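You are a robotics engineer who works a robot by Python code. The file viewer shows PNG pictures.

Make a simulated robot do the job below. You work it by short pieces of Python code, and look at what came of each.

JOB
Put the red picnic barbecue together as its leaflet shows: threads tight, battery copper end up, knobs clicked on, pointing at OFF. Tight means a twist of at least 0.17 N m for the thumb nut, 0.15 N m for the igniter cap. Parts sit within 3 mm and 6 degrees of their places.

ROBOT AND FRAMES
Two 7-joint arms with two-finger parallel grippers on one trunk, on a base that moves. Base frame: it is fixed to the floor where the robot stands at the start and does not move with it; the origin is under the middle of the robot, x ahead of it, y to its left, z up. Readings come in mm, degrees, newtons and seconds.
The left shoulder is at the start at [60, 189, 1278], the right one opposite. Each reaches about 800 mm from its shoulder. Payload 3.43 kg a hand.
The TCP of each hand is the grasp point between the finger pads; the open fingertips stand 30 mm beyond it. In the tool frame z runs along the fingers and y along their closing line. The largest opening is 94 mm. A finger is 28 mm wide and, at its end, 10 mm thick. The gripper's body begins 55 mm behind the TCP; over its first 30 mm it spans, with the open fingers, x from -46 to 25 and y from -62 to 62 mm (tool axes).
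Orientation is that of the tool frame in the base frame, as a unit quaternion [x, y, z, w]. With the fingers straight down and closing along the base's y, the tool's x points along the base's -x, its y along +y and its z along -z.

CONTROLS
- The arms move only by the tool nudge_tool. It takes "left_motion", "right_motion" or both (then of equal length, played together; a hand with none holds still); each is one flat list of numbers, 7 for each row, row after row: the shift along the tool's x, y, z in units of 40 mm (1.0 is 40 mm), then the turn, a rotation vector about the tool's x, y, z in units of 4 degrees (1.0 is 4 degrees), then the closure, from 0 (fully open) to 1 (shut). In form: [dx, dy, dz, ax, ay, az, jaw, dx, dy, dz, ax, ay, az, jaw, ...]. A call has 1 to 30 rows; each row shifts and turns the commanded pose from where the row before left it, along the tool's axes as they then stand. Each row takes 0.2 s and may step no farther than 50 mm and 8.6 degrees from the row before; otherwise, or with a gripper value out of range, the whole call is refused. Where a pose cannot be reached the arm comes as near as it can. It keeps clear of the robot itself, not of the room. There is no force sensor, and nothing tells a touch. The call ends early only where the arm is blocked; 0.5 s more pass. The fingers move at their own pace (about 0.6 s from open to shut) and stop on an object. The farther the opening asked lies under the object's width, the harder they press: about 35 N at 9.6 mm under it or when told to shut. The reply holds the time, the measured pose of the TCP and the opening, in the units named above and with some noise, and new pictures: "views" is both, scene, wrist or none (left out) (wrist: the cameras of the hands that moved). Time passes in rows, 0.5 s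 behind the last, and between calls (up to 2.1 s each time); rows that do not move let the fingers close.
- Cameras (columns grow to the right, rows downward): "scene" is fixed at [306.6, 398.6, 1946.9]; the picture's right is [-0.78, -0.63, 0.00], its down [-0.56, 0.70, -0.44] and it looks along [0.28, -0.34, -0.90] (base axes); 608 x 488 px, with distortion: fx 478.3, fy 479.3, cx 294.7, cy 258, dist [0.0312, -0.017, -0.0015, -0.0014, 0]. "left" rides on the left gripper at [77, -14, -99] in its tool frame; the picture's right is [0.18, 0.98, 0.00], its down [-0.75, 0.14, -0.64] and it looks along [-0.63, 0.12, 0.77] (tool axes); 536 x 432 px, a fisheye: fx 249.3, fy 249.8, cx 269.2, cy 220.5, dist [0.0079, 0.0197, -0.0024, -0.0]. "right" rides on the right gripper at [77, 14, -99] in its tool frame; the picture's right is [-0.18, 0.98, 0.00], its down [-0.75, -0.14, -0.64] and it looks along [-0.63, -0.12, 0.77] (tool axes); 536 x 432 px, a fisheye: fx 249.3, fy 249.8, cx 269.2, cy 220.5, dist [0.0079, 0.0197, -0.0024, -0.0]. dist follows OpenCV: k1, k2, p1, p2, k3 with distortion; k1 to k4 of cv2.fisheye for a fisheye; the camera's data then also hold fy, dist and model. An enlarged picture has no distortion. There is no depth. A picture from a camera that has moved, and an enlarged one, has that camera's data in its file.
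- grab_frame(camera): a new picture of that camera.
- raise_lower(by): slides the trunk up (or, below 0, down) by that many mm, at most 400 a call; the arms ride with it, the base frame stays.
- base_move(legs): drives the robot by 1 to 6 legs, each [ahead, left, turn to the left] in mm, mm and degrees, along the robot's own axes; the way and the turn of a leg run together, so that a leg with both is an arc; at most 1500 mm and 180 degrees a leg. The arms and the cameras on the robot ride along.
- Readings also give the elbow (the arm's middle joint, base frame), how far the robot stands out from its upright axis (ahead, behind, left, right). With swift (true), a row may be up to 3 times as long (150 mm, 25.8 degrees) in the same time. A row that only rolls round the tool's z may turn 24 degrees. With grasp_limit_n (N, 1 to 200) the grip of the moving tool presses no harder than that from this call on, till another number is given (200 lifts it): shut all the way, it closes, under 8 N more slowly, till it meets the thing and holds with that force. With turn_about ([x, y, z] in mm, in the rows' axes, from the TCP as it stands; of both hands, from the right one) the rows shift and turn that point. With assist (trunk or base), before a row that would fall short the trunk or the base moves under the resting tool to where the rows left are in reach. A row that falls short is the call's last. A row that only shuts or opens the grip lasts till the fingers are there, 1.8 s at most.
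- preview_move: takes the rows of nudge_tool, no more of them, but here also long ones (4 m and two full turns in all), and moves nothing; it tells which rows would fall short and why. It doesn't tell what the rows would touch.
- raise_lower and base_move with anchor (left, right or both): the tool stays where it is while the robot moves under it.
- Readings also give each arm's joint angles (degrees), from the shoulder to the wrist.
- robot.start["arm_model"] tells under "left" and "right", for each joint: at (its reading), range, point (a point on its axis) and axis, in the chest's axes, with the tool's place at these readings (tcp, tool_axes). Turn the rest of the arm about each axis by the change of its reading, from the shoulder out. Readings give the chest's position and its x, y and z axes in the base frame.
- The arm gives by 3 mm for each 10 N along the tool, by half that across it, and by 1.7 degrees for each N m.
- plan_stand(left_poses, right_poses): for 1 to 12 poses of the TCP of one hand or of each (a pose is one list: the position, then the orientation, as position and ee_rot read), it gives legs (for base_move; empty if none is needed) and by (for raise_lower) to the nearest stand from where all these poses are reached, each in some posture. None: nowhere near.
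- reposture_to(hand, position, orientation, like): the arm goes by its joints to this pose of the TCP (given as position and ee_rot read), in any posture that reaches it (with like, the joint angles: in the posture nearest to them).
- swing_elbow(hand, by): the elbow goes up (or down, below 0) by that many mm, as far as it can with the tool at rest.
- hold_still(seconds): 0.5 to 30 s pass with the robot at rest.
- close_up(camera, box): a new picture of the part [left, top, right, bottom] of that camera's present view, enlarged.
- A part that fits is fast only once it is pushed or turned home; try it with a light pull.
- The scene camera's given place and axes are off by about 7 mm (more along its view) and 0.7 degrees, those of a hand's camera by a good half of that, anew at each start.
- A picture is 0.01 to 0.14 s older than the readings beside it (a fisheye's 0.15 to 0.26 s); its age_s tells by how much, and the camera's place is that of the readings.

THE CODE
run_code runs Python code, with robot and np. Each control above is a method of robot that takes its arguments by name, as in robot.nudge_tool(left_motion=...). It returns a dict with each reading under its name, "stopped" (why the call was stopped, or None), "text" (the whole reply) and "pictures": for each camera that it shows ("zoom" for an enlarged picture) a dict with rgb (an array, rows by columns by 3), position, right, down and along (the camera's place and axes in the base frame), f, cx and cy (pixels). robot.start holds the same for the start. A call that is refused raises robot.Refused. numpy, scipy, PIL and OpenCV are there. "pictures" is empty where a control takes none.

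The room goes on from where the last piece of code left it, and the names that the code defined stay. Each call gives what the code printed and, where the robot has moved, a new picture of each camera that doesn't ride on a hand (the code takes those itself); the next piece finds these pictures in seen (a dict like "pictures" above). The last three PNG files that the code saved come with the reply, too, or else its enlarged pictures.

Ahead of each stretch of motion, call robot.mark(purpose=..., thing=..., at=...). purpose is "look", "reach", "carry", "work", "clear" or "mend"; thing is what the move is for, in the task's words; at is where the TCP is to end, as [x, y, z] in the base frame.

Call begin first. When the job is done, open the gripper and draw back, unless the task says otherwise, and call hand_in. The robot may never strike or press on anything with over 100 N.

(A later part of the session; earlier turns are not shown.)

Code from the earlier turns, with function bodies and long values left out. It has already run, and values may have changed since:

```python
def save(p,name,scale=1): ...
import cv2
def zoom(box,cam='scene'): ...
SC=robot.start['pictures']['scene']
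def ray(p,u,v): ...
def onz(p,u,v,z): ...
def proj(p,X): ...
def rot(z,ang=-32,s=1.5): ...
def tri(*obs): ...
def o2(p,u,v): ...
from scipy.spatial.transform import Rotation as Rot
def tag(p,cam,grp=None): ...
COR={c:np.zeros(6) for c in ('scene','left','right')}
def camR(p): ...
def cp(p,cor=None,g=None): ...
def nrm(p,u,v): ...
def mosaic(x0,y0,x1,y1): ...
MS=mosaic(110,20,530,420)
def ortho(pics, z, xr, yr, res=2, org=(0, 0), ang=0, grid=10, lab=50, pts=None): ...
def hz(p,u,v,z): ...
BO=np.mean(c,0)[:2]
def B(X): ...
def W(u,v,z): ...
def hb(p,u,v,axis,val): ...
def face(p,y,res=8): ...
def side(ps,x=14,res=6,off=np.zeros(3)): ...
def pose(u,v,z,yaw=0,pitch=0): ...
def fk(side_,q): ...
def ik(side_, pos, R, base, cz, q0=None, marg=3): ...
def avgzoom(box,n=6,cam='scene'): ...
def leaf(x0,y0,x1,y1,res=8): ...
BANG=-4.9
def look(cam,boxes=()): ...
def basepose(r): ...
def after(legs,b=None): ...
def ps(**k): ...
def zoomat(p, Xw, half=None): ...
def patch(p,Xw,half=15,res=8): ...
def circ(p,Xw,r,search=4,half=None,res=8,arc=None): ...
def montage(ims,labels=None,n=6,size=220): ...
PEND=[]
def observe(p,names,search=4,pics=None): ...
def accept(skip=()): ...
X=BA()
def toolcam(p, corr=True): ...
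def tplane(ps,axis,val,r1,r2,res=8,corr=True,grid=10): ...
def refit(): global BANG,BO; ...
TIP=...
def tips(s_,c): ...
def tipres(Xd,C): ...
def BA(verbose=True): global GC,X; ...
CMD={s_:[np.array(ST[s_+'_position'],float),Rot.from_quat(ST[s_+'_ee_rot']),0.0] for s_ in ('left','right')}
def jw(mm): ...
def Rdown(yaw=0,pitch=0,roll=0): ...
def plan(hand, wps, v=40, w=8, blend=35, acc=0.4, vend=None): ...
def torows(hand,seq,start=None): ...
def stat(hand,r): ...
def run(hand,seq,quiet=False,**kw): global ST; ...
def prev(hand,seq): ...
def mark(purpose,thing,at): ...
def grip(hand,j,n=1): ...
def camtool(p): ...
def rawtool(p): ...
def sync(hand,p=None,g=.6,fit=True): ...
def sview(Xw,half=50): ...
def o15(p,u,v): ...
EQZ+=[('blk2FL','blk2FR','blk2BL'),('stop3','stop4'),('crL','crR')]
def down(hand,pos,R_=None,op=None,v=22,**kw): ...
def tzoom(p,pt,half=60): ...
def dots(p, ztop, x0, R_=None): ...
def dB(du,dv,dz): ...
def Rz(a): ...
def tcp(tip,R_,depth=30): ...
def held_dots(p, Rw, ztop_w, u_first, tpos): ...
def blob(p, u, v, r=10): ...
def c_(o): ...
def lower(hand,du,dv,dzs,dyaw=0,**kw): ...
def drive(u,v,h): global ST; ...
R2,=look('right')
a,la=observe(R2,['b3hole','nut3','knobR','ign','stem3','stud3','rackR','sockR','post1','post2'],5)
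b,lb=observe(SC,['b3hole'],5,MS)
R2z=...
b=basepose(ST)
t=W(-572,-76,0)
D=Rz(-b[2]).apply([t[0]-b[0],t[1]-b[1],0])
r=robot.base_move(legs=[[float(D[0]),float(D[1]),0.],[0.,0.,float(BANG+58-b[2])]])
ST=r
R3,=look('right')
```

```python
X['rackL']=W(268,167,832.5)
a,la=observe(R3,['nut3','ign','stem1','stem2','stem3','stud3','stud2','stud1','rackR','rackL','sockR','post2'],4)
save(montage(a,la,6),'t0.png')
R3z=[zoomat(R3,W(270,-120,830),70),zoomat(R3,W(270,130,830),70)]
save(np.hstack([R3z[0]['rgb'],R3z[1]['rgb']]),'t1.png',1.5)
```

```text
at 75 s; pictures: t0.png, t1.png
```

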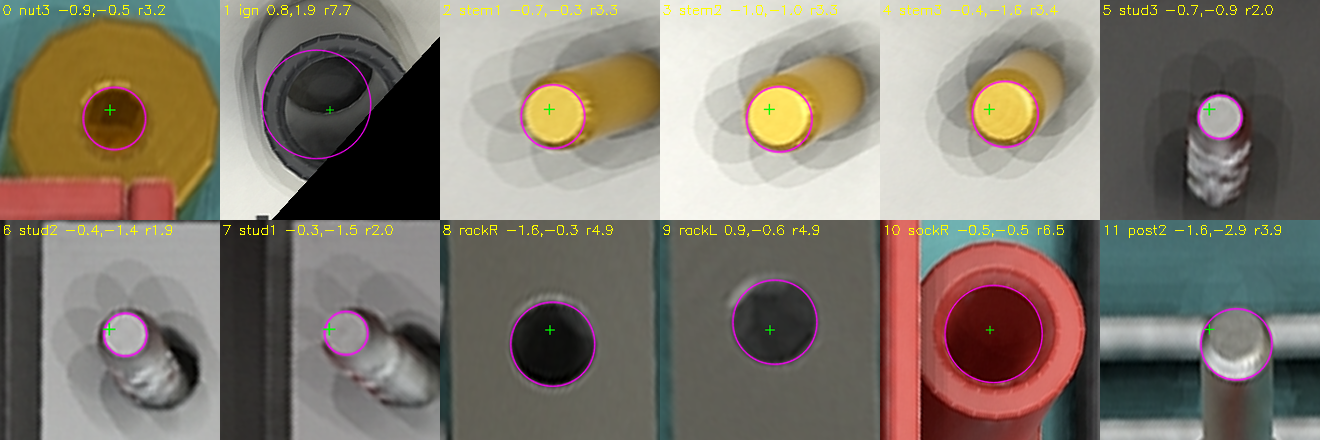

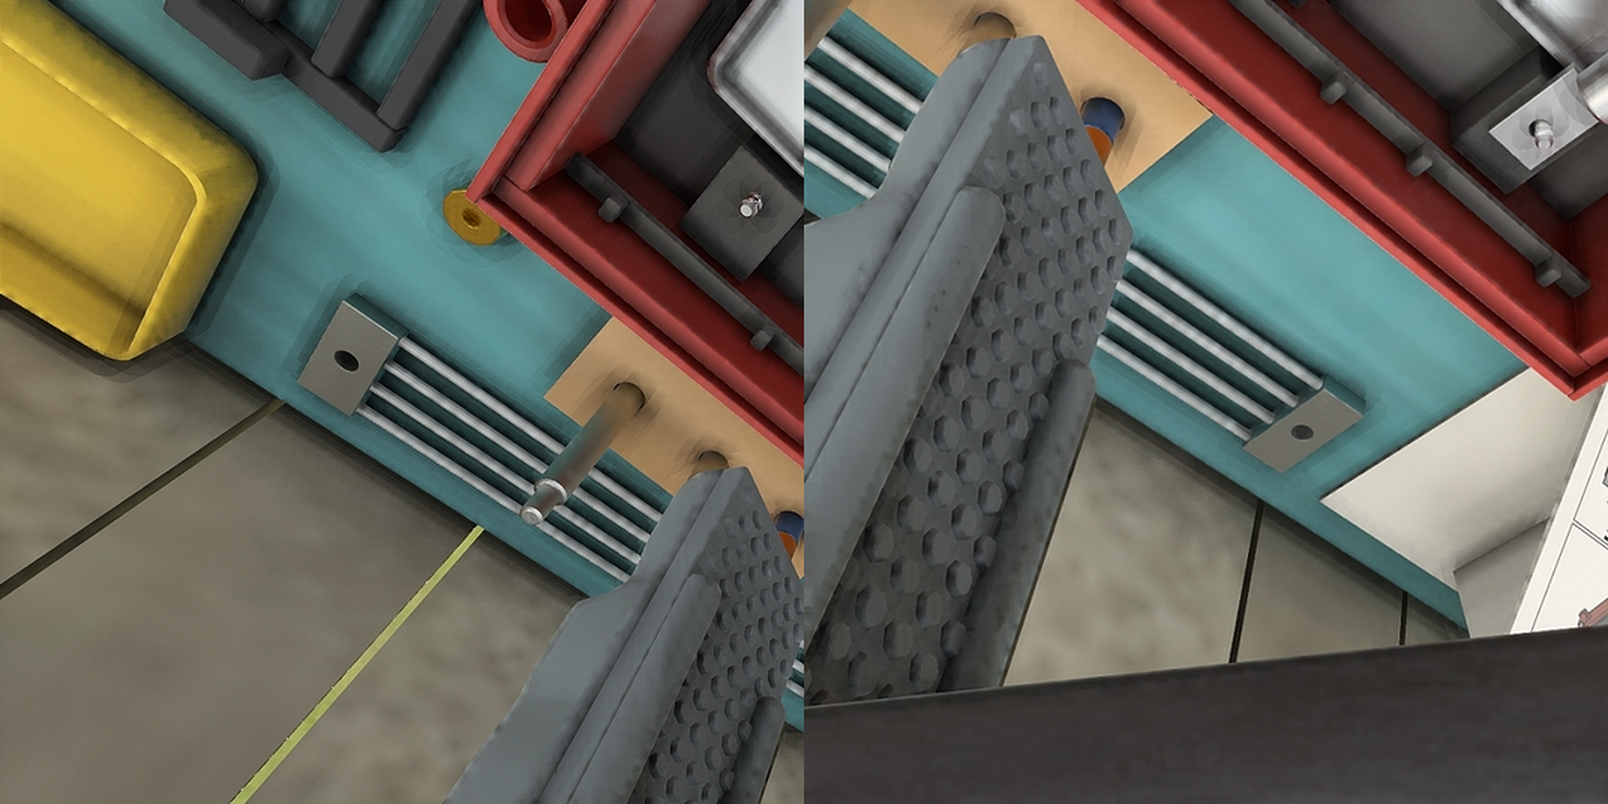

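```python
accept(skip=(1,11));EQZ.append(('rackL','rackR'))
BA(['b3hole','b1hole','nut1','nut2','nut3','stud1','stud2','stud3','blk2FL','rackL','rackR','sockL','sockR','ign','post1','post2','stop4','stem1','stem2','stem3','knobR'])
sync('right',R3,.6)
hb3=B(X['b3hole']);ZTAB=hb3[2]-2.7
save(np.hstack([ortho(pp,ZTAB+18.3,(-100,90),(-630,-580),5,BO,BANG) for pp in (MS,R2z[:1],R2z[1:2])]),'t0.png')
Rg=Rdown(0,22);g=tcp(W(-22,hb3[1],ZTAB+7.3),Rg)
sq=plan('right',[(W(-50,-400,1010),Rdown(10,15),jw(34)),(g+[0,0,90],Rg,None),(g+[0,0,45],None,None)],blend=[80,25])
sq=[(p,R_,jw(34)) for p,R_,j in sq]
r=prev('right',sq+[(g,Rg,jw(34))])
```

```text
scene [ 1.96  2.26 15.43 -0.26 -0.35  0.02] [1.96 1.99 1.31 0.09 0.09 0.06]
left [ 0.64  2.12  7.43  0.1  -0.2   0.19] [0.27 0.31 0.79 0.1  0.07 0.06]
right [-1.71 -3.61  9.27  0.08 -0.26 -0.2 ] [0.3  0.31 0.86 0.1  0.08 0.07]
box [ 696.1 -191.7] -4.95 last groups [[0.01, -0.47, 0.58, 0.04, -0.06, 0.01], [0.55, 0.62, 0.18, -0.04, 0.01, -0.03]]
stem1 [-152.2  119.9  880.5] [0.3 0.9 0.4 0.6 0.2] [0.5 0.5 0.8]
stem2 [-152.1   49.7  880.5] [0.4 0.8 0.2 0.1] [0.5 0.5 0.8]
stem3 [-152.2  -20.2  880.4] [0.5 0.2 0.4 0.2 0.2] [0.5 0.5 0.8]
nut1 [-135.9  277.8  838.7] [0.9 0.4 0.2 0.  0.1 0.  0. ] [0.4 0.4 0.7]
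nut2 [-89.2 365.9 838.8] [0.9 0.1 0.1 0. ] [0.4 0.4 0.8]
stud3 [ 69.9 -99.9 871.2] [0.6 0.1 0.1 0.1 0.  0.  0.1] [0.6 0.5 0.8]
stud2 [ 7.000e+01 -1.000e-01  8.711e+02] [1.1 0.1 0.3 0.2 0.1 0.1 0.1] [0.5 0.4 0.8]
post1 [186.  -44.1 943.6] [1.1 0.1 0. ] [0.7 0.6 0.9]
post2 [184.8 -89.1 943.6] [0.8 0.1 0.1] [0.7 0.6 0.9]
knobR [ -83.  -248.5  841.4] [0.9 1.  0.3] [0.7 0.5 0.8]
b1hole [ 49.3 608.  825.4] [0.4 0.2 0.  0. ] [0.6 0.5 0.8]
nut3 [ 168.2 -173.   839. ] [0.4 0.2 0.2 0. ] [0.7 0.6 0.8]
stud1 [ 70.1 100.  871.2] [0.2 0.2 0.  0.1 0.2] [0.5 0.5 0.8]
ign [-152.  -115.   900.8] [0.2 0.1 0. ] [0.6 0.5 0.9]
sockL [ 59.9 175.9 898.8] [0.1 0.2] [0.7 0.6 1.1]
rackR [ 274.7 -184.5  832.4] [0.1 0.3 0.1 0.2] [0.9 0.7 1. ]
blk2FL [ 58.4  14.2 858. ] [0.6 0.2] [0.6 0.5 0.9]
stop4 [ 96.5 -32.2 890.6] [0.3 0. ] [0.6 0.5 0.9]
b3hole [  69.3 -605.3  825.4] [0.2 0.2] [1.1 1.4 0.9]
sockR [  59.8 -176.   898.8] [0.1 0.1] [0.7 0.5 1. ]
sync [-0.05  0.28  0.35] [0.02 0.   0.01]
19 rows: right hand would fall short: row 19 (row 19: joint 6 at its end (1 is at the shoulder); short by 12.0 mm and 0.0 degrees; the last pose is in reach with the trunk moved by -50.0 mm; with assist the robot looks for a place from which the rows are in reach)
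at 75 s; pictures: scene, t0.png
```

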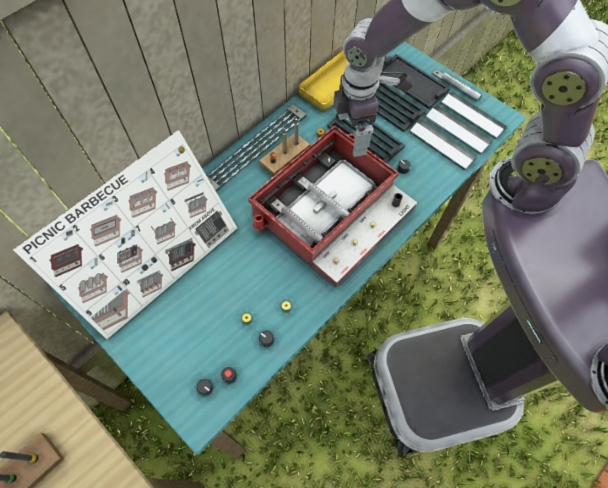

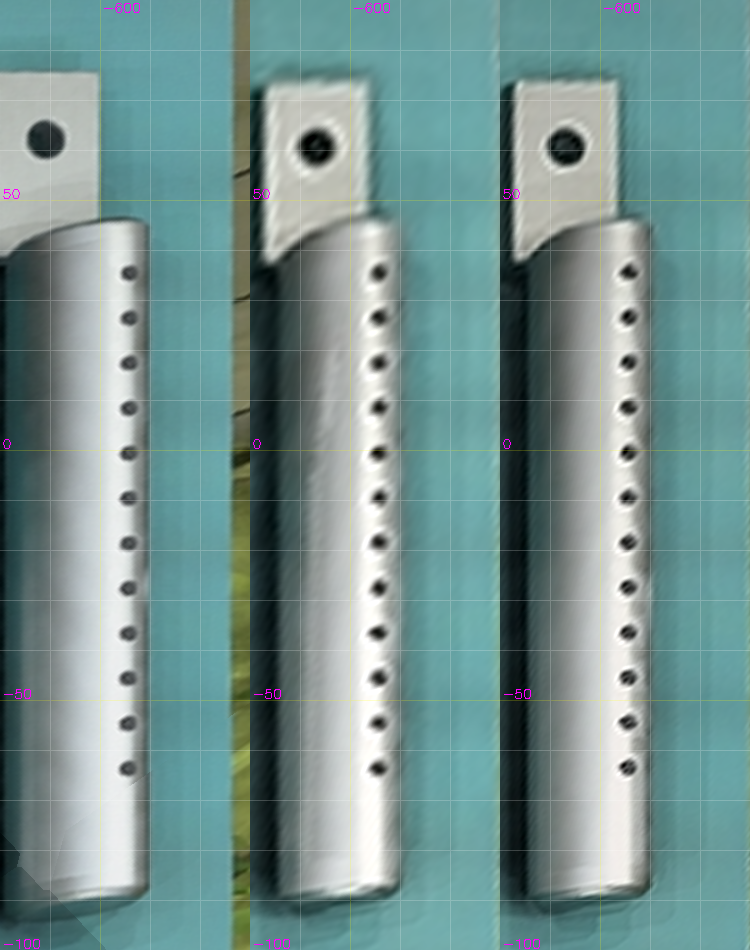

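```python
def trunk(by,**k):
    global ST
    z0=ST['chest position'][2];r=robot.raise_lower(by=by,**k);ST=r;print('trunk',r['time_s'],r['stopped'],r['chest position'])
    for s_ in CMD:
        if k.get('anchor') not in (s_,'both'): CMD[s_][0]=CMD[s_][0]+[0,0,by]
    stat('right',r)
g=tcp(W(-17,hb3[1],ZTAB+7.3),Rg)
mark('reach','burner',g)
trunk(-55)
sq=plan('right',[(W(-50,-400,990),Rdown(10,15),jw(34)),(g+[0,0,90],Rg,None),(g+[0,0,45],None,None)],blend=[80,25])
sq=[(p,R_,jw(34)) for p,R_,j in sq]
r=prev('right',sq+[(g,Rg,jw(34))])
if 'every row is in reach' in r['text']:
    run('right',sq)
    R4,=look('right');save(R4,'t0.png',1.5)
    a,la=observe(R4,['b3hole'],3);save(montage(a,la,1,300),'t1.png')
```

```text
trunk 76.1 None [117.7, -216.6, 1225.6]
t=76.1 right at [ -35.3  -39.  1078.3] err [ 0.1 -0.4  0.9] rot [-0.02 -0.   -0.01] open 94.0 q [44.4, 16.0, 22.2, 105.5, -0.1, 36.3, -44.3] chest z 1225.6 
19 rows: every row is in reach
t=80.9 right at [ -28.9 -606.7  904.4] err [-0.7 -1.3  1.6] rot [ 0.1  -0.15  0.18] open 33.5 q [118.3, 78.8, 9.4, 38.0, 27.0, 45.8, -77.9] chest z 1225.6
at 81 s; pictures: scene, t0.png, t1.png
```

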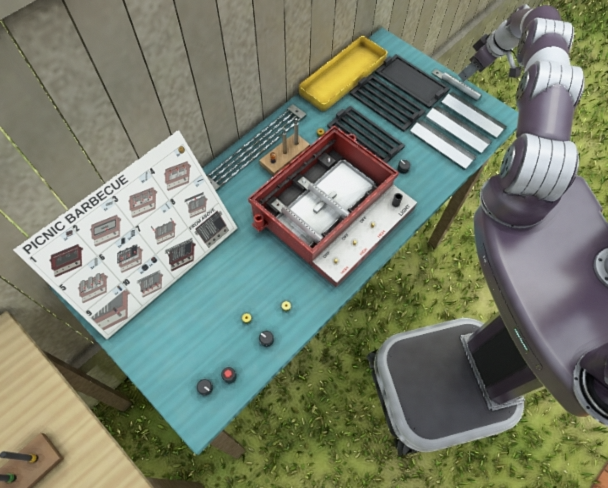

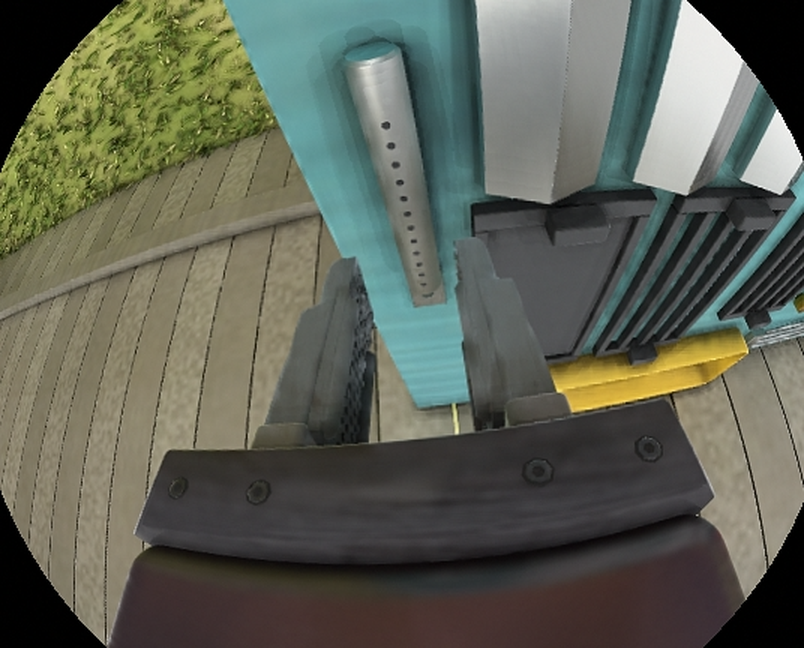

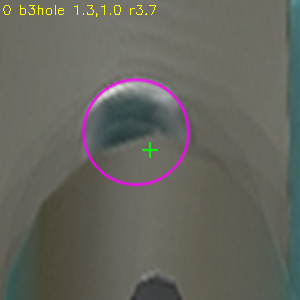

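```python
PEND.clear()
def wdots(p,first,ks=(3,5,7,9,11)):
    out=[]
    for k in ks:
        Xw=first+dB(-9.08*k,0,0);z=zoomat(p,Xw);im=patch(z,Xw,4,20).mean(2)
        mk=im<(im.min()+np.median(im))/2;n,lab,st,ce=cv2.connectedComponentsWithStats(mk.astype(np.uint8));i=1+np.argmin(np.linalg.norm(ce[1:]-80,axis=1)+1e3*(st[1:,4]<600))
        b=B(Xw);out.append([k,b[0]+4-ce[i][1]/20,b[1]+4-ce[i][0]/20,st[i][4]])
    return np.array(out)
d=wdots(R4,W(35.7,-605.5,ZTAB+18.3));print(d.round(2))
tp,tR=rawtool(R4);print(B(tp).round(1),B(CMD['right'][0]).round(1))
# stay relative to what the camera sees
vb=d[:,2].mean();ub=(d[:,1]+9.08*d[:,0]).mean()
sync('right',R4,.5,fit=False)
off=B(tp)-B(CMD['right'][0]);print('cam minus cmd',off.round(2),vb,ub)
g=tcp(W(-17,vb-off[1],ZTAB+7.3),Rg)
down('right',g,Rg,26,quiet=True)
run('right',grip('right',1),grasp_limit_n=25)
R5,=look('right');save(R5,'t0.png',1.5)
ht,ax=held_dots(R5,Rg,ZTAB+18.3,W(ub-off[0],vb-off[1],0),g);ht=ht+.5*ax;print(ht.round(1))
```

```text
[[ 3.0000e+00  8.2800e+00 -6.0426e+02  6.6900e+02]
 [ 5.0000e+00 -9.6700e+00 -6.0438e+02  9.3700e+02]
 [ 7.0000e+00 -2.7510e+01 -6.0444e+02  1.1700e+03]
 [ 9.0000e+00 -4.5380e+01 -6.0450e+02  2.9790e+03]
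 [ 1.1000e+01 -6.3570e+01 -6.0453e+02  3.0710e+03]]
[ -29.5 -605.6  904.6] [ -28.2 -605.3  902.8]
sync [-0.53 -0.36  0.82] [ 0.02 -0.02  0.08]
cam minus cmd [-0.79  0.11  0.92] -604.4220910101683 35.99040254874048
t=82.7 right at [ -28.  -604.3  857.5] err [ 0.2  0.3 -0.3] rot [0.22 0.07 0.2 ] open 18.9 q [118.2, 89.7, 5.5, 30.3, 26.6, 46.5, -77.2] chest z 1225.6 
dots ok [False False False  True  True  True] scale 1.0132 first dot [-53.73   0.25  40.87] axis [-9.272e-01  5.000e-04  3.746e-01]
[-78.8   0.3  67.6]
at 83 s; pictures: scene, t0.png
```

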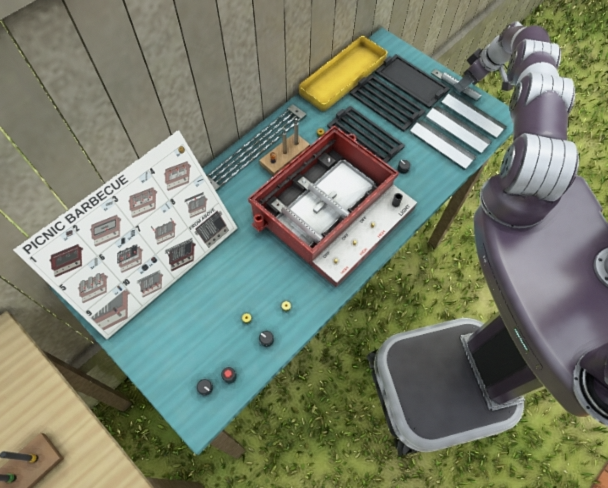

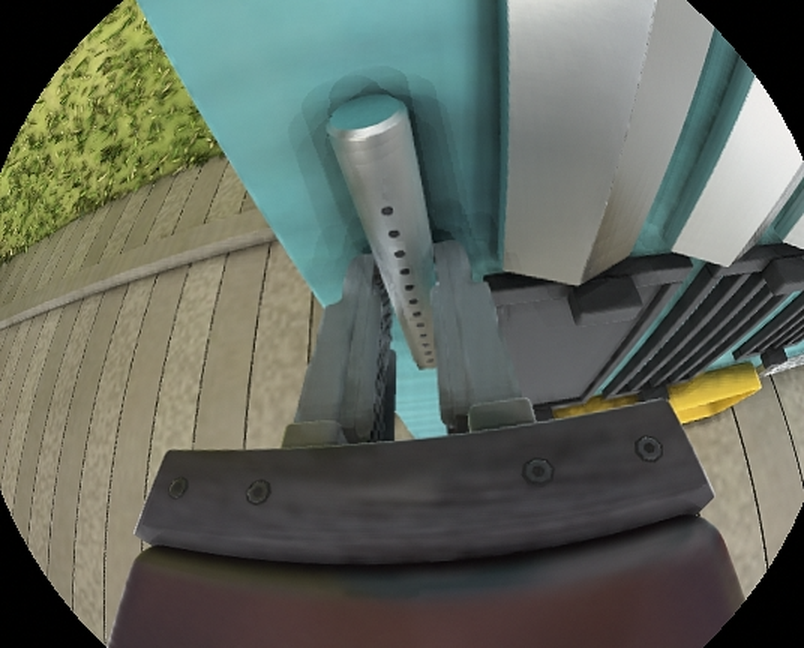

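```python
hov=X['stud3']+[0,0,11]-Rg.apply(ht)
mark('carry','burner',hov-[0,0,21])
sq=plan('right',[(CMD['right'][0]+dB(0,3,70),None,None),(W(-32,-330,975),None,None),(np.r_[hov[:2],975],Rg,None),(hov,None,None)],blend=[25,60,20],v=36)
r=prev('right',sq)
if 'every row is in reach' in r['text']:
    run('right',sq)
    R6,=look('right');save(R6,'t0.png',1.5)
    a,la=observe(R6,['stud1','stud2'],2);save(montage(a,la,2,300),'t1.png')
    SZ=sview(W(0,-100,880),50);save(SZ,'t2.png',2)
```

```text
19 rows: every row is in reach
t=87.1 right at [ -27.8 -100.7  916.1] err [ 0.7 -0.5  0.7] rot [-0.06  0.19 -0.09] open 18.9 q [53.3, -3.6, 95.0, 67.1, 85.2, -1.8, -80.5] chest z 1224.7
at 87 s; pictures: scene, t0.png, t1.png, t2.png
```

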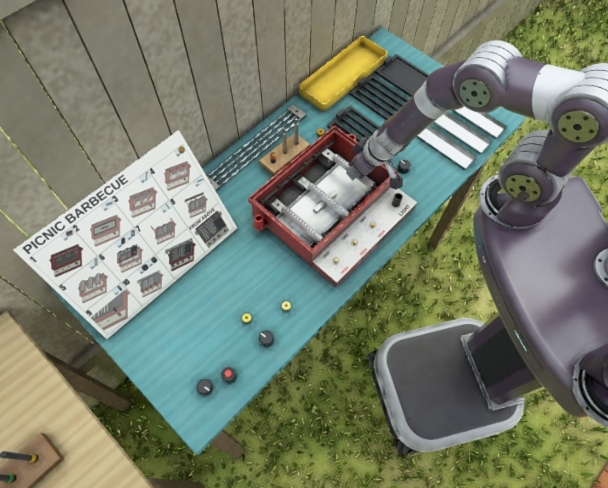

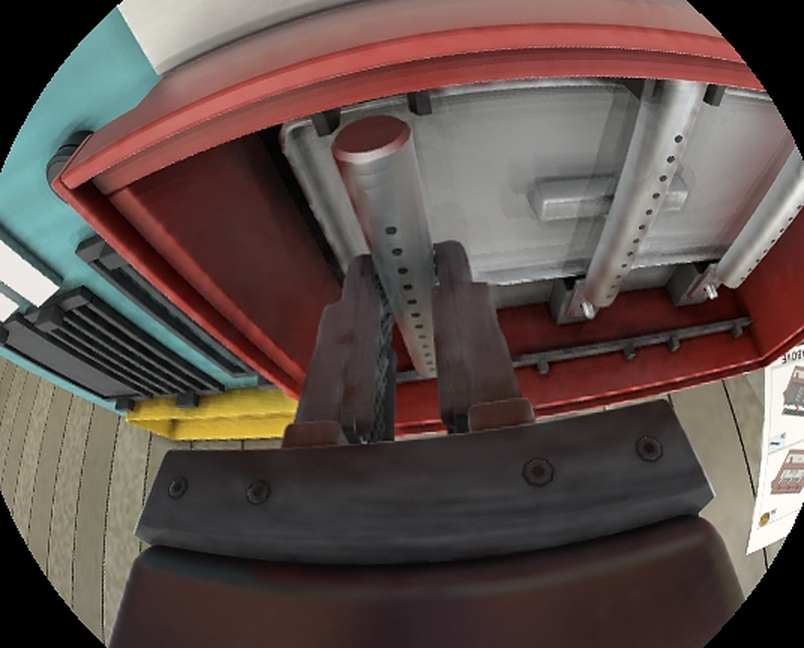

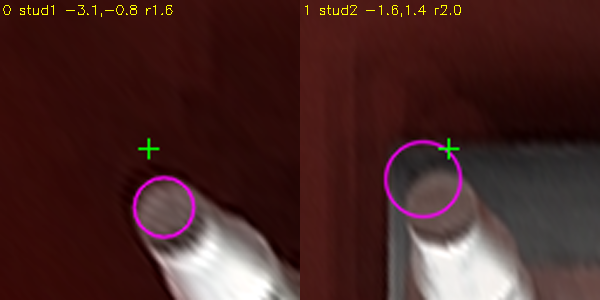

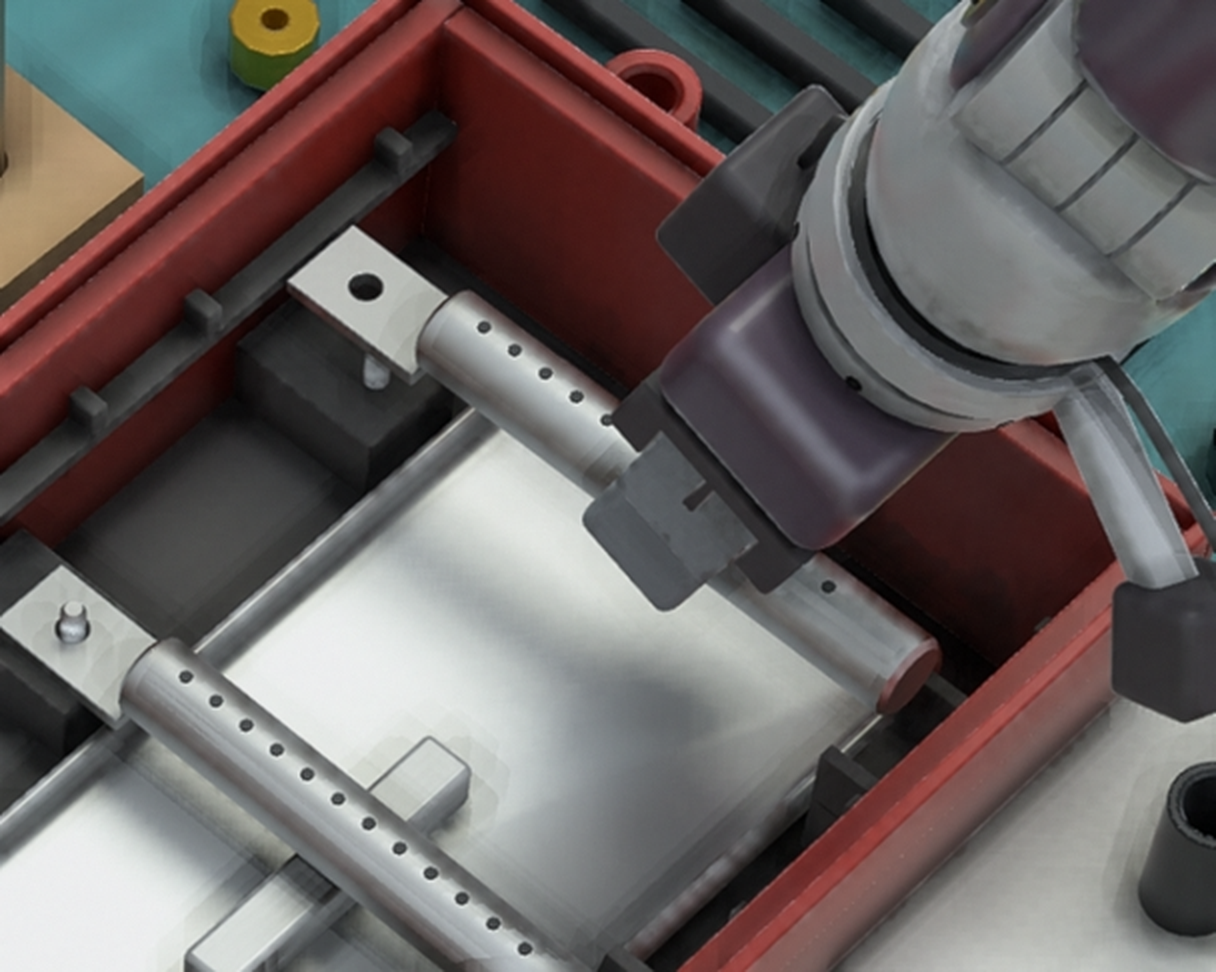

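```python
PEND.clear()
sv={k:X[k].copy() for k in ('stud1','stud2')}
X['stud1']=X['stud1']+dB(-3.1,-.8,0);X['stud2']=X['stud2']+dB(-3,.3,0)
a,la=observe(R6,['stud1','stud2'],.8);X.update(sv);accept();BA(['stud1','stud2','stud3'])
save(montage(a,la,2,300),'t1.png')
tp,tR=camtool(R6);print(B(tp).round(1),B(rawtool(R6)[0]).round(1))
Z1=tzoom(R6,[-58,0,41],45);Z2=tzoom(R6,[33,0,5],45)
save(np.hstack([Z1['rgb'],Z2['rgb']]),'t0.png',1.5)
```

```text
scene [ 1.57  2.39 16.35 -0.27 -0.34  0.  ] [1.94 1.99 1.23 0.09 0.09 0.06]
left [ 0.62  2.05  8.14  0.13 -0.19  0.18] [0.27 0.31 0.72 0.1  0.07 0.06]
right [-1.8  -3.61 10.04  0.1  -0.23 -0.19] [0.29 0.31 0.78 0.1  0.07 0.06]
box [ 696.2 -191.4] -4.93 last groups [[0.61, 0.59, 0.22, -0.03, 0.01, -0.03], [-0.56, 0.91, 0.18, -0.04, -0.02, 0.03]]
stud3 [ 69.9 -99.9 870.5] [0.7 0.1 0.1 0.1 0.  0.  0.1] [0.6 0.5 0.7]
stud2 [ 70.   -0.  870.5] [1.1 0.1 0.3 0.2 0.1 0.1 0.2 0.1] [0.5 0.4 0.7]
stud1 [ 70.1  99.9 870.5] [0.2 0.1 0.  0.1 0.2 0.1] [0.5 0.4 0.7]
[-27.4 -99.4 916.4] [-27.9 -98.6 915.7]
at 87 s; pictures: t1.png, t0.png
```

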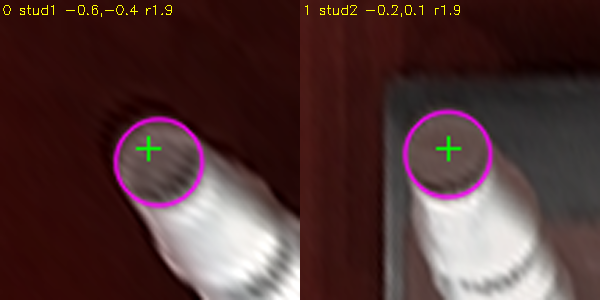

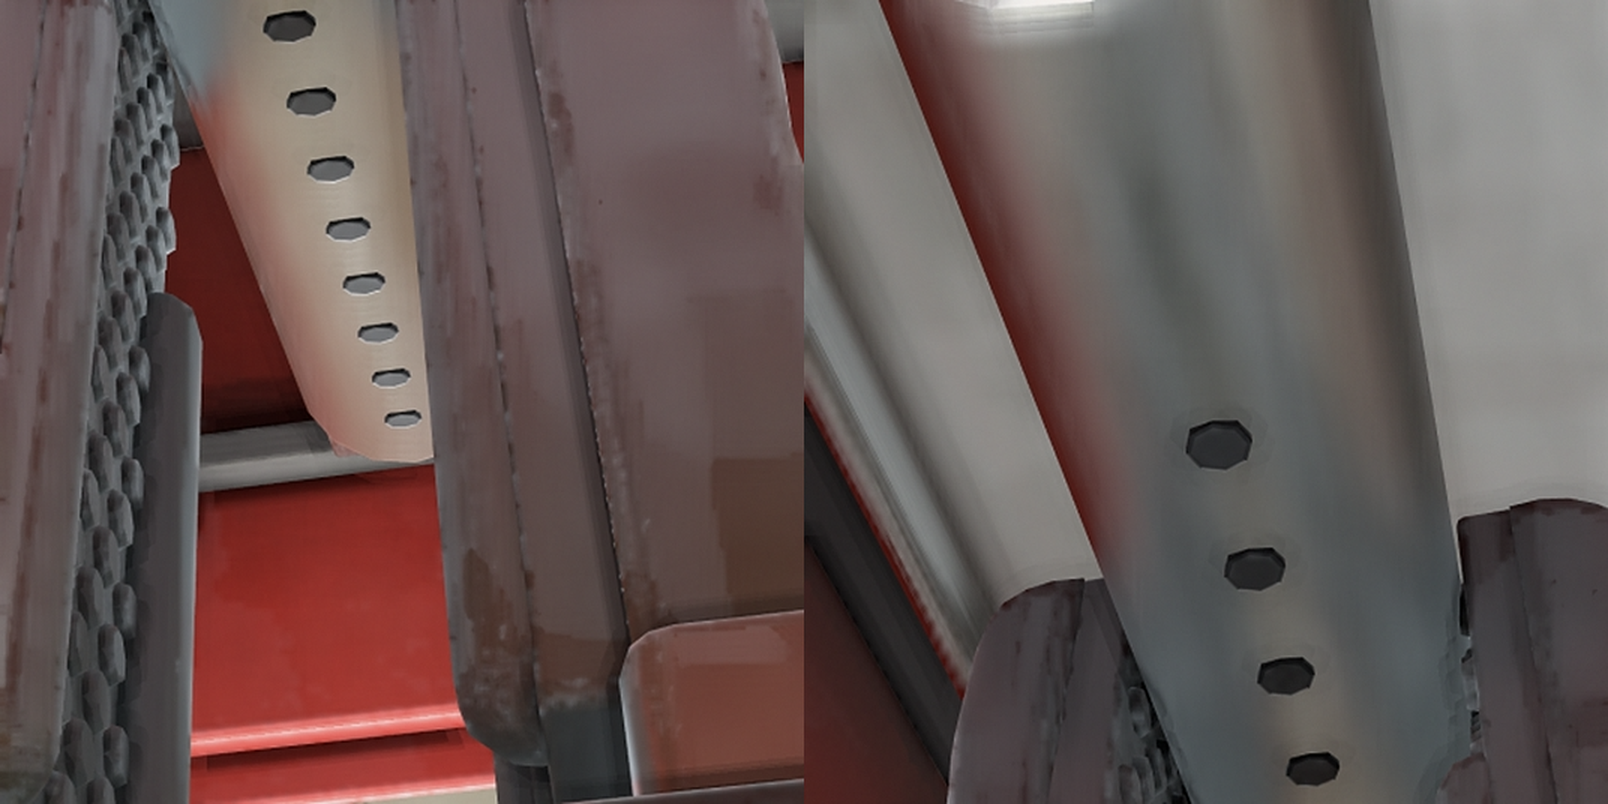

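```python
def tipres(Xd,C):
    r=[];g=[]
    for s_ in TIP:
        t=tips(s_,C[s_]);r+=[t[:2,0].mean()/.35,t[2:,0].mean()/.35,t[:,1].mean()/.2,((t[1,0]-t[0,0]+t[3,0]-t[2,0])/2-28)/2];g.append(t[2:,1].mean()-t[:2,1].mean())
    return np.array(r+[(g[0]-g[1])/.25])
EXTRA=[tipres]
BA(['stud1','stud2','stud3','blk2FL','b3hole','nut1','nut3'])
for s_ in TIP: print(tips(s_,COR[s_]).round(1))
d1=tri(c_(o15(Z1,403,418)),c_((SZ,*blob(SZ,242,163.5,7))));d2=tri(c_(o15(Z2,1218.5-804,444)),c_((SZ,*blob(SZ,414,293.5,7))))
print(B(d1[0]),d1[1],B(d2[0]),d2[1],np.linalg.norm(d1[0]-d2[0]))
hu=blob(SZ,183,143.5,14)
zh=d1[0][2]+(d1[0][2]-d2[0][2])*.333-15.4
print('hole',B(onz(cp(SZ),*hu,zh)).round(2))
tp,tR=camtool(R6)
for c in [(-14,19.5,30),(14,19.5,30)]: print(c,proj(cp(SZ),tp+tR.apply(c))*2+.5)
```

```text
scene [ 1.36  2.62 17.11 -0.27 -0.34 -0.02] [1.94 2.   1.26 0.09 0.09 0.06]
left [ 0.6   1.93  8.79  0.16 -0.18  0.16] [0.27 0.35 0.76 0.1  0.07 0.06]
right [-1.81 -3.61 10.77  0.12 -0.21 -0.21] [0.29 0.34 0.83 0.1  0.08 0.07]
box [ 696.4 -191.3] -4.91 last groups [[0.52, 0.56, 0.19, -0.03, 0.0, -0.03], [-0.41, 0.65, 0.07, -0.03, -0.01, 0.03]]
nut1 [-135.8  277.8  837.6] [1.  0.4 0.2 0.1 0.1 0.  0.1] [0.4 0.4 0.7]
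stud3 [ 70.  -99.9 870. ] [0.7 0.1 0.1 0.1 0.  0.  0.1] [0.6 0.5 0.8]
stud2 [ 70.  -0. 870.] [1.1 0.1 0.2 0.2 0.1 0.1 0.2 0.1] [0.5 0.4 0.8]
nut3 [ 168.1 -173.   837.9] [0.3 0.2 0.2 0.1] [0.7 0.5 0.8]
stud1 [ 70.1  99.9 869.9] [0.2 0.  0.  0.1 0.2 0.1] [0.5 0.4 0.8]
blk2FL [ 58.4  14.2 856.8] [0.6 0.2] [0.6 0.5 0.9]
b3hole [  69.1 -604.7  824.6] [0.2 0.2] [1.1 1.4 1. ]
[[-13.9 -47.8  30. ]
 [ 13.8 -47.7  30. ]
 [-13.6  47.6  30. ]
 [ 14.   47.8  30. ]]
[[-13.8 -47.6  30. ]
 [ 13.6 -47.7  30. ]
 [-13.9  47.7  30. ]
 [ 13.4  47.8  30. ]]
[ 41.24299713 -99.47506739 901.4       ] [0.2, 0.2] [-57.64871513 -99.12974442 901.6       ] [0.2, 0.2] 98.89251741158175
hole [ 74.85 -99.5  885.93]
(-14, 19.5, 30) [[574.56325285 519.19700072]]
(14, 19.5, 30) [[660.0033517  616.38721216]]
at 87 s; pictures: none, as the robot has not moved
```

```python
lower('right',-4.8,-.4,[5,10])
R7,=look('right');Z2b=tzoom(R7,[33,0,5],45);SZ=sview(W(0,-100,880),50)
print(blob(Z2,276,296,30),blob(Z2b,276,296,30))
hu=blob(SZ,*proj(cp(SZ),W(70,-100,875.9))[0],14);print('hole',B(onz(cp(SZ),*hu,875.9)).round(2))
save(SZ,'t2.png',1.5)
```

```text
t=89.9 right at [ -33.4 -101.2  904.9] err [ 0.2 -0.1 -0.5] rot [ 0.05  0.19 -0.07] open 18.9 q [53.4, 8.2, 81.4, 78.0, 10.7, -9.5, -6.0] chest z 1230.3 
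(np.float64(276.2641951006124), np.float64(290.90181539807526)) (np.float64(266.57954545454544), np.float64(278.9280303030303))
hole [  73.39 -101.45  875.9 ]
at 90 s; pictures: scene, t2.png
```

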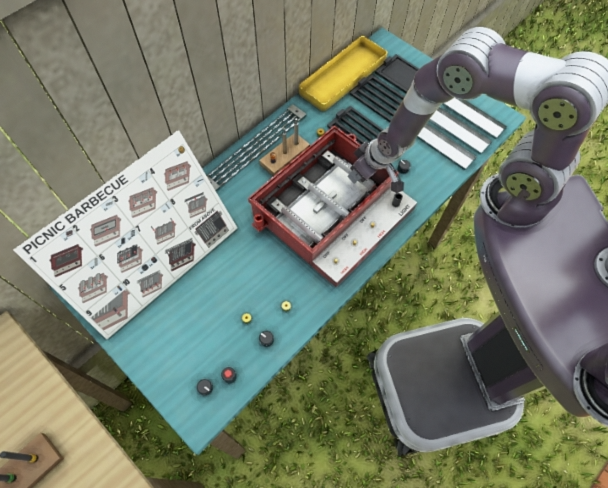

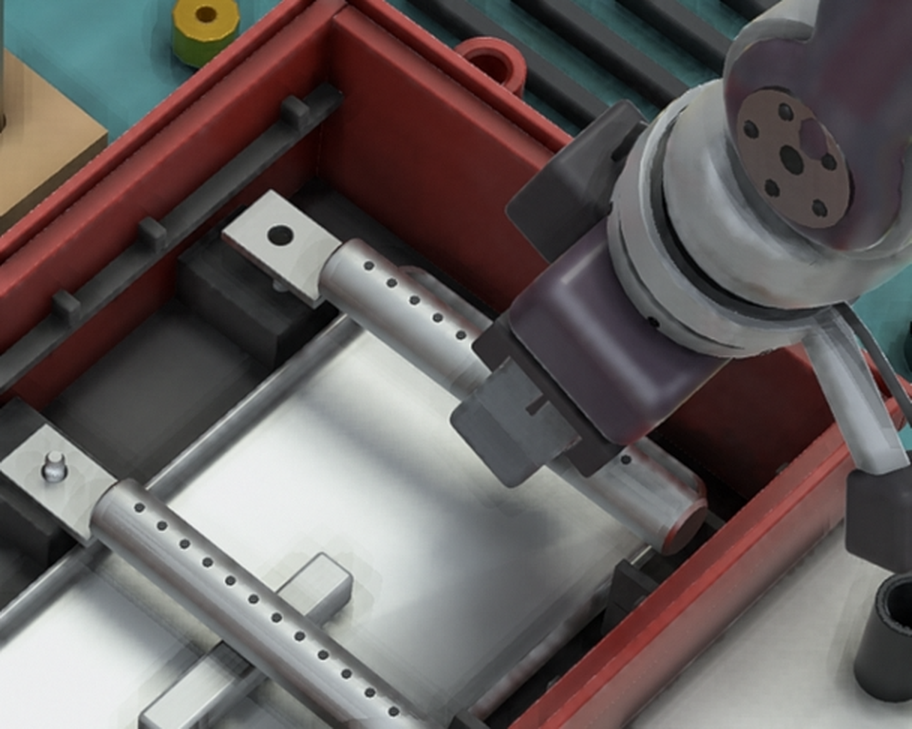

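```python
sv={k:X[k].copy() for k in ('stud1','stud2')}
a,la=observe(R7,['stud1','stud2'],2);save(montage(a,la,2,300),'t1.png')
Z1b=tzoom(R7,[-58,0,41],45)
save(np.hstack([Z1b['rgb'],Z2b['rgb']]),'t0.png',1.5)
```

```text
at 90 s; pictures: t1.png, t0.png
```

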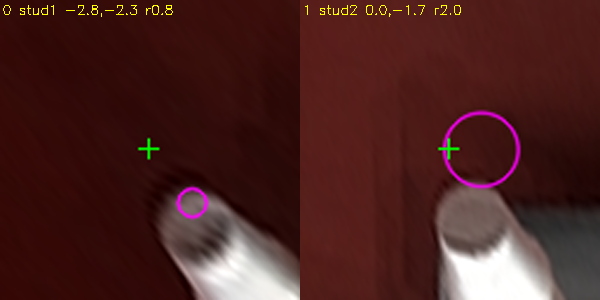

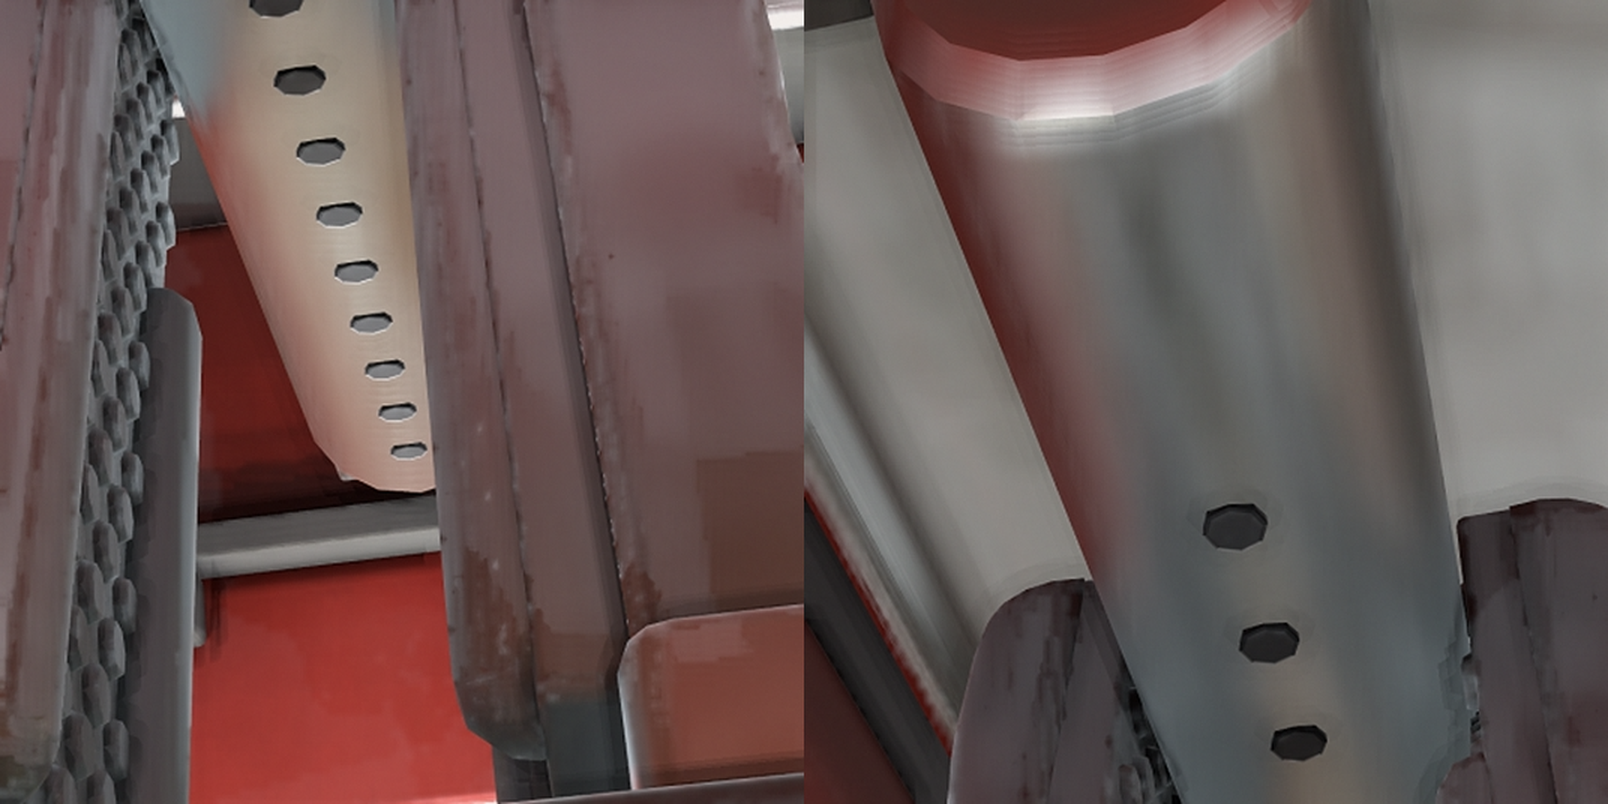

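```python
PEND.clear()
sv={k:X[k].copy() for k in ('stud1','stud2')}
X['stud1']=X['stud1']+dB(-4,-2.2,0);X['stud2']=X['stud2']+dB(-3.6,-1.3,0)
a,la=observe(R7,['stud1','stud2'],.6);X.update(sv);print(la);accept(skip=(0,));BA(['stud2'])
def bstate(Zf,f,Zl,l,SZ,sf,sl,sh):
    d1=tri(c_(o15(Zf,*f)),c_((SZ,*blob(SZ,*sf,7))));d2=tri(c_(o15(Zl,*l)),c_((SZ,*blob(SZ,*sl,7))))
    print(B(d1[0]).round(1),d1[1],B(d2[0]).round(1),d2[1],np.linalg.norm(d1[0]-d2[0]).round(1))
    zh=d1[0][2]+(d1[0][2]-d2[0][2])*.333-15.4;h=B(onz(cp(SZ),*blob(SZ,*sh,14),zh));print('hole',h.round(2));return h
h=bstate(Z1b,(408,451),Z2b,(1235-804,526),SZ,(246,177),(417,306),(187,157))
print(B(camtool(R7)[0]),B(rawtool(R7)[0]))
```

```text
['0 stud1 -0.1,-0.3 r2.0', '1 stud2 -0.1,0.1 r1.9']
scene [ 1.1   2.7  17.43 -0.28 -0.33 -0.03] [1.93 2.   1.21 0.09 0.09 0.06]
left [ 0.59  1.88  9.08  0.17 -0.18  0.17] [0.27 0.35 0.71 0.1  0.07 0.06]
right [-1.81 -3.6  11.08  0.13 -0.21 -0.2 ] [0.29 0.35 0.77 0.1  0.07 0.07]
box [ 696.5 -191.2] -4.9 last groups [[-0.39, 0.37, 0.04, -0.01, -0.01, 0.02], [0.1, 0.96, -0.06, -0.04, 0.01, 0.02]]
stud2 [ 70.   -0.  869.5] [1.1 0.1 0.3 0.2 0.1 0.  0.2 0.1 0. ] [0.5 0.3 0.7]
[  38.4 -100.1  894.1] [0.2, 0.2] [-60.2 -99.9 894. ] [0.3, 0.3] 98.6
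hole [ 71.82 -99.47 878.73]
[ -33.9199922  -100.18522553  907.02630718] [ -34.36576151 -100.15737083  906.08412489]
at 90 s; pictures: 372_zoom.png, 373_zoom.png
```

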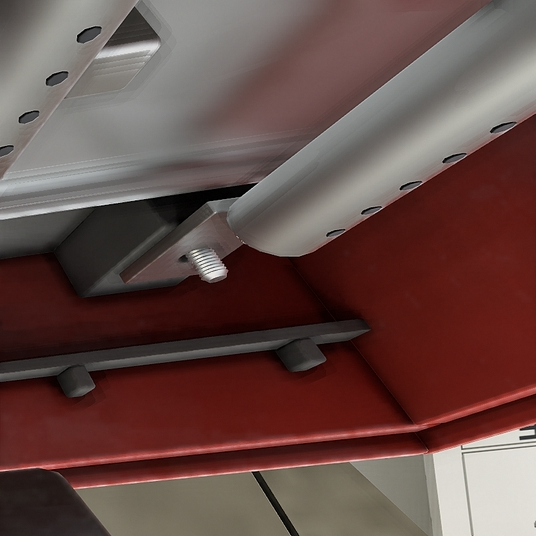

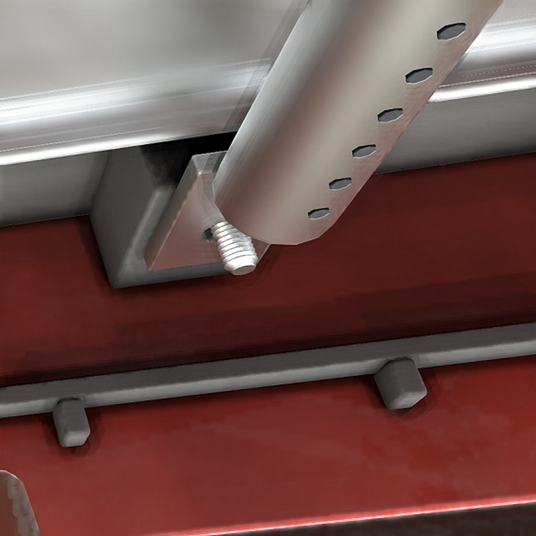

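```python
lower('right',-2.1,-.3,[2,6,11,16,19.5],grasp_limit_n=14)
R8,=look('right');Z2c=tzoom(R8,[33,0,5],45);SZ=sview(W(0,-100,880),50)
save(SZ,'t2.png',1.5);save(Z2c,'t1.png',1.5)
```

```text
t=91.2 right at [ -37.  -102.4  888.3] err [-1.2 -1.   2.4] rot [ 0.05  0.19 -0.07] open 19.2 q [53.4, 11.5, 82.9, 74.9, 9.0, -11.1, -4.3] chest z 1228.9
at 91 s; pictures: scene, t2.png, t1.png
```

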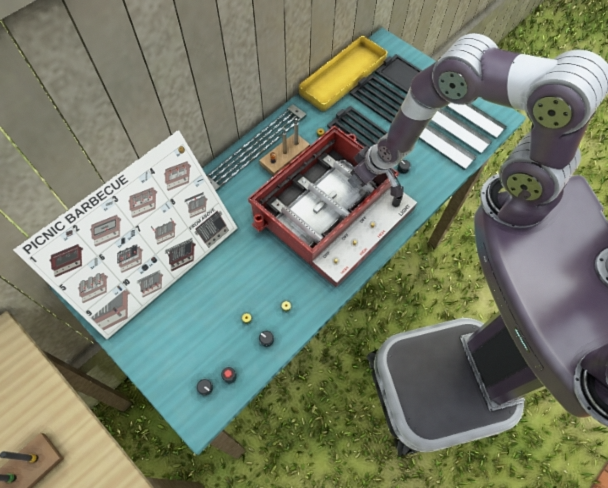

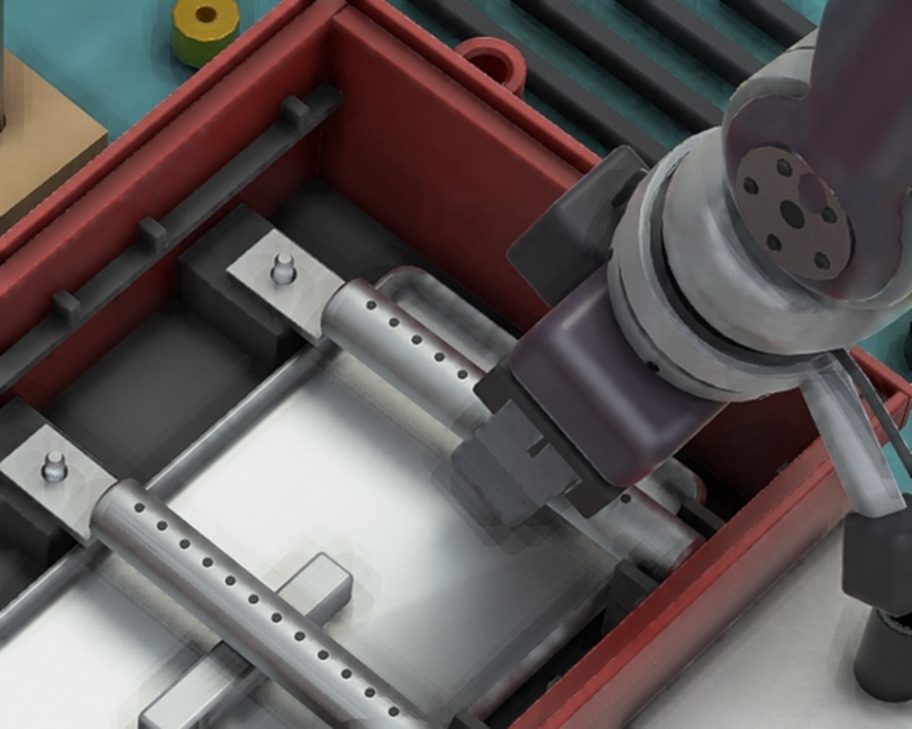

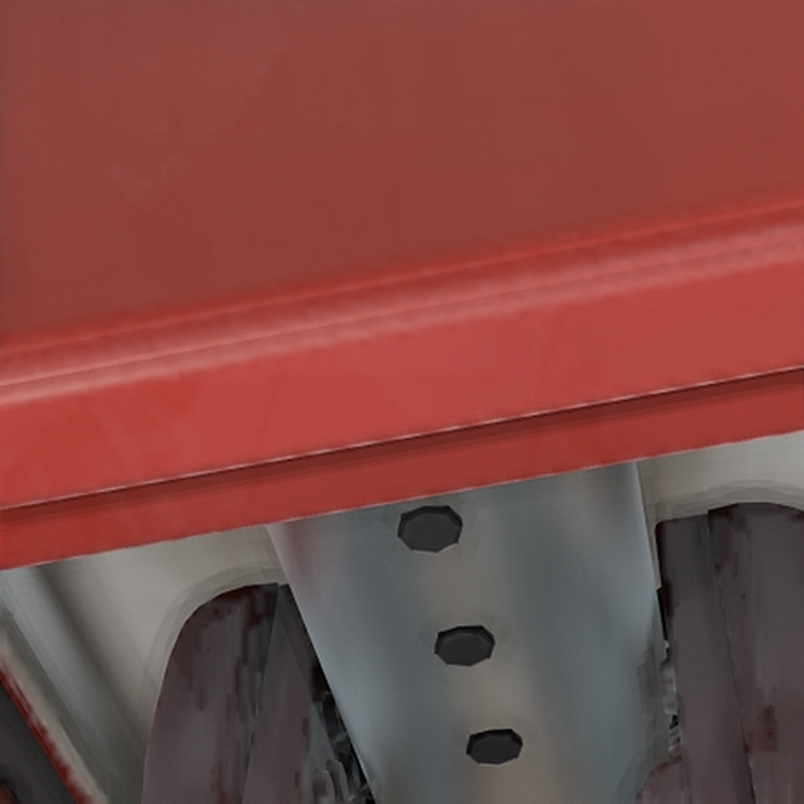

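```python
mark('clear','burner',W(-40,-100,965))
run('right',grip('right',jw(34)),grasp_limit_n=200,quiet=True)
sync('right',R7,0)
n3=B(X['nut3']);print(n3)
mark('reach','thumb nut',W(n3[0],n3[1],n3[2]+21))
sq=plan('right',[(CMD['right'][0]+dB(-10,0,80),None,None),(W(120,-173,975),Rdown(0,5),None),(W(n3[0],n3[1],960),Rdown(0),None),(W(n3[0],n3[1],895),None,None)],blend=[25,30,15],v=36)
r=prev('right',sq+[(W(n3[0],n3[1],857),Rdown(0),jw(34))])
print(np.array([B(s[0]) for s in sq]).round(0))
```

```text
sync [0. 0. 0.] [ 0.  0. -0.]
[ 167.99126941 -173.01065888  837.50909606]
13 rows: every row is in reach
[[ -38. -101.  900.]
 [ -41. -101.  927.]
 [ -39. -104.  961.]
 [  -8. -118.  968.]
 [  23. -131.  970.]
 [  55. -145.  971.]
 [  87. -159.  973.]
 [ 120. -170.  973.]
 [ 153. -173.  965.]
 [ 168. -173.  937.]
 [ 168. -173.  909.]
 [ 168. -173.  895.]]
at 92 s; pictures: scene
```

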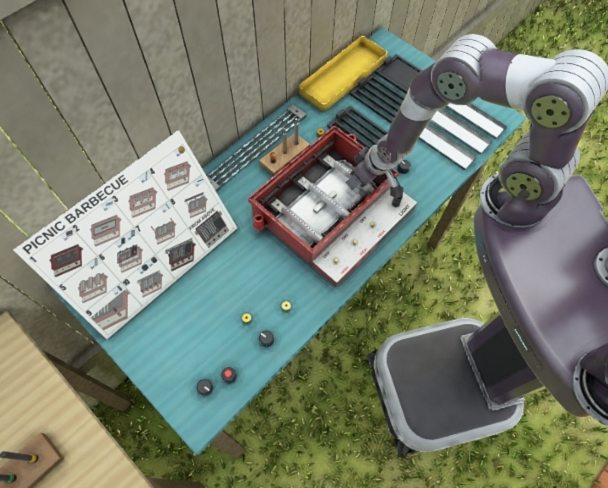

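```python
run('right',sq)
R9,=look('right');save(R9,'t0.png',1.5)
a,la=observe(R9,['nut3'],3);zz=PEND[0][1][0]
SZ=sview(W(0,-50,870),60)
save(ortho([SZ],875,(-110,110),(-150,30),4,BO,BANG),'t2.png')
save(np.hstack([cv2.resize(a[0],(480,480)),cv2.resize(patch(zz,X['nut3'],15,16),(480,480))]),'t1.png');print(la)
```

```text
t=95.1 right at [ 168.8 -174.9  893.1] err [ 0.8 -1.9 -1.9] rot [-0.11  0.   -0.26] open 34.3 q [63.2, 81.6, 0.0, 47.1, -0.3, 51.2, -4.7] chest z 1229.9 
['0 nut3 0.7,0.6 r3.3']
at 95 s; pictures: scene, t0.png, t2.png, t1.png
```

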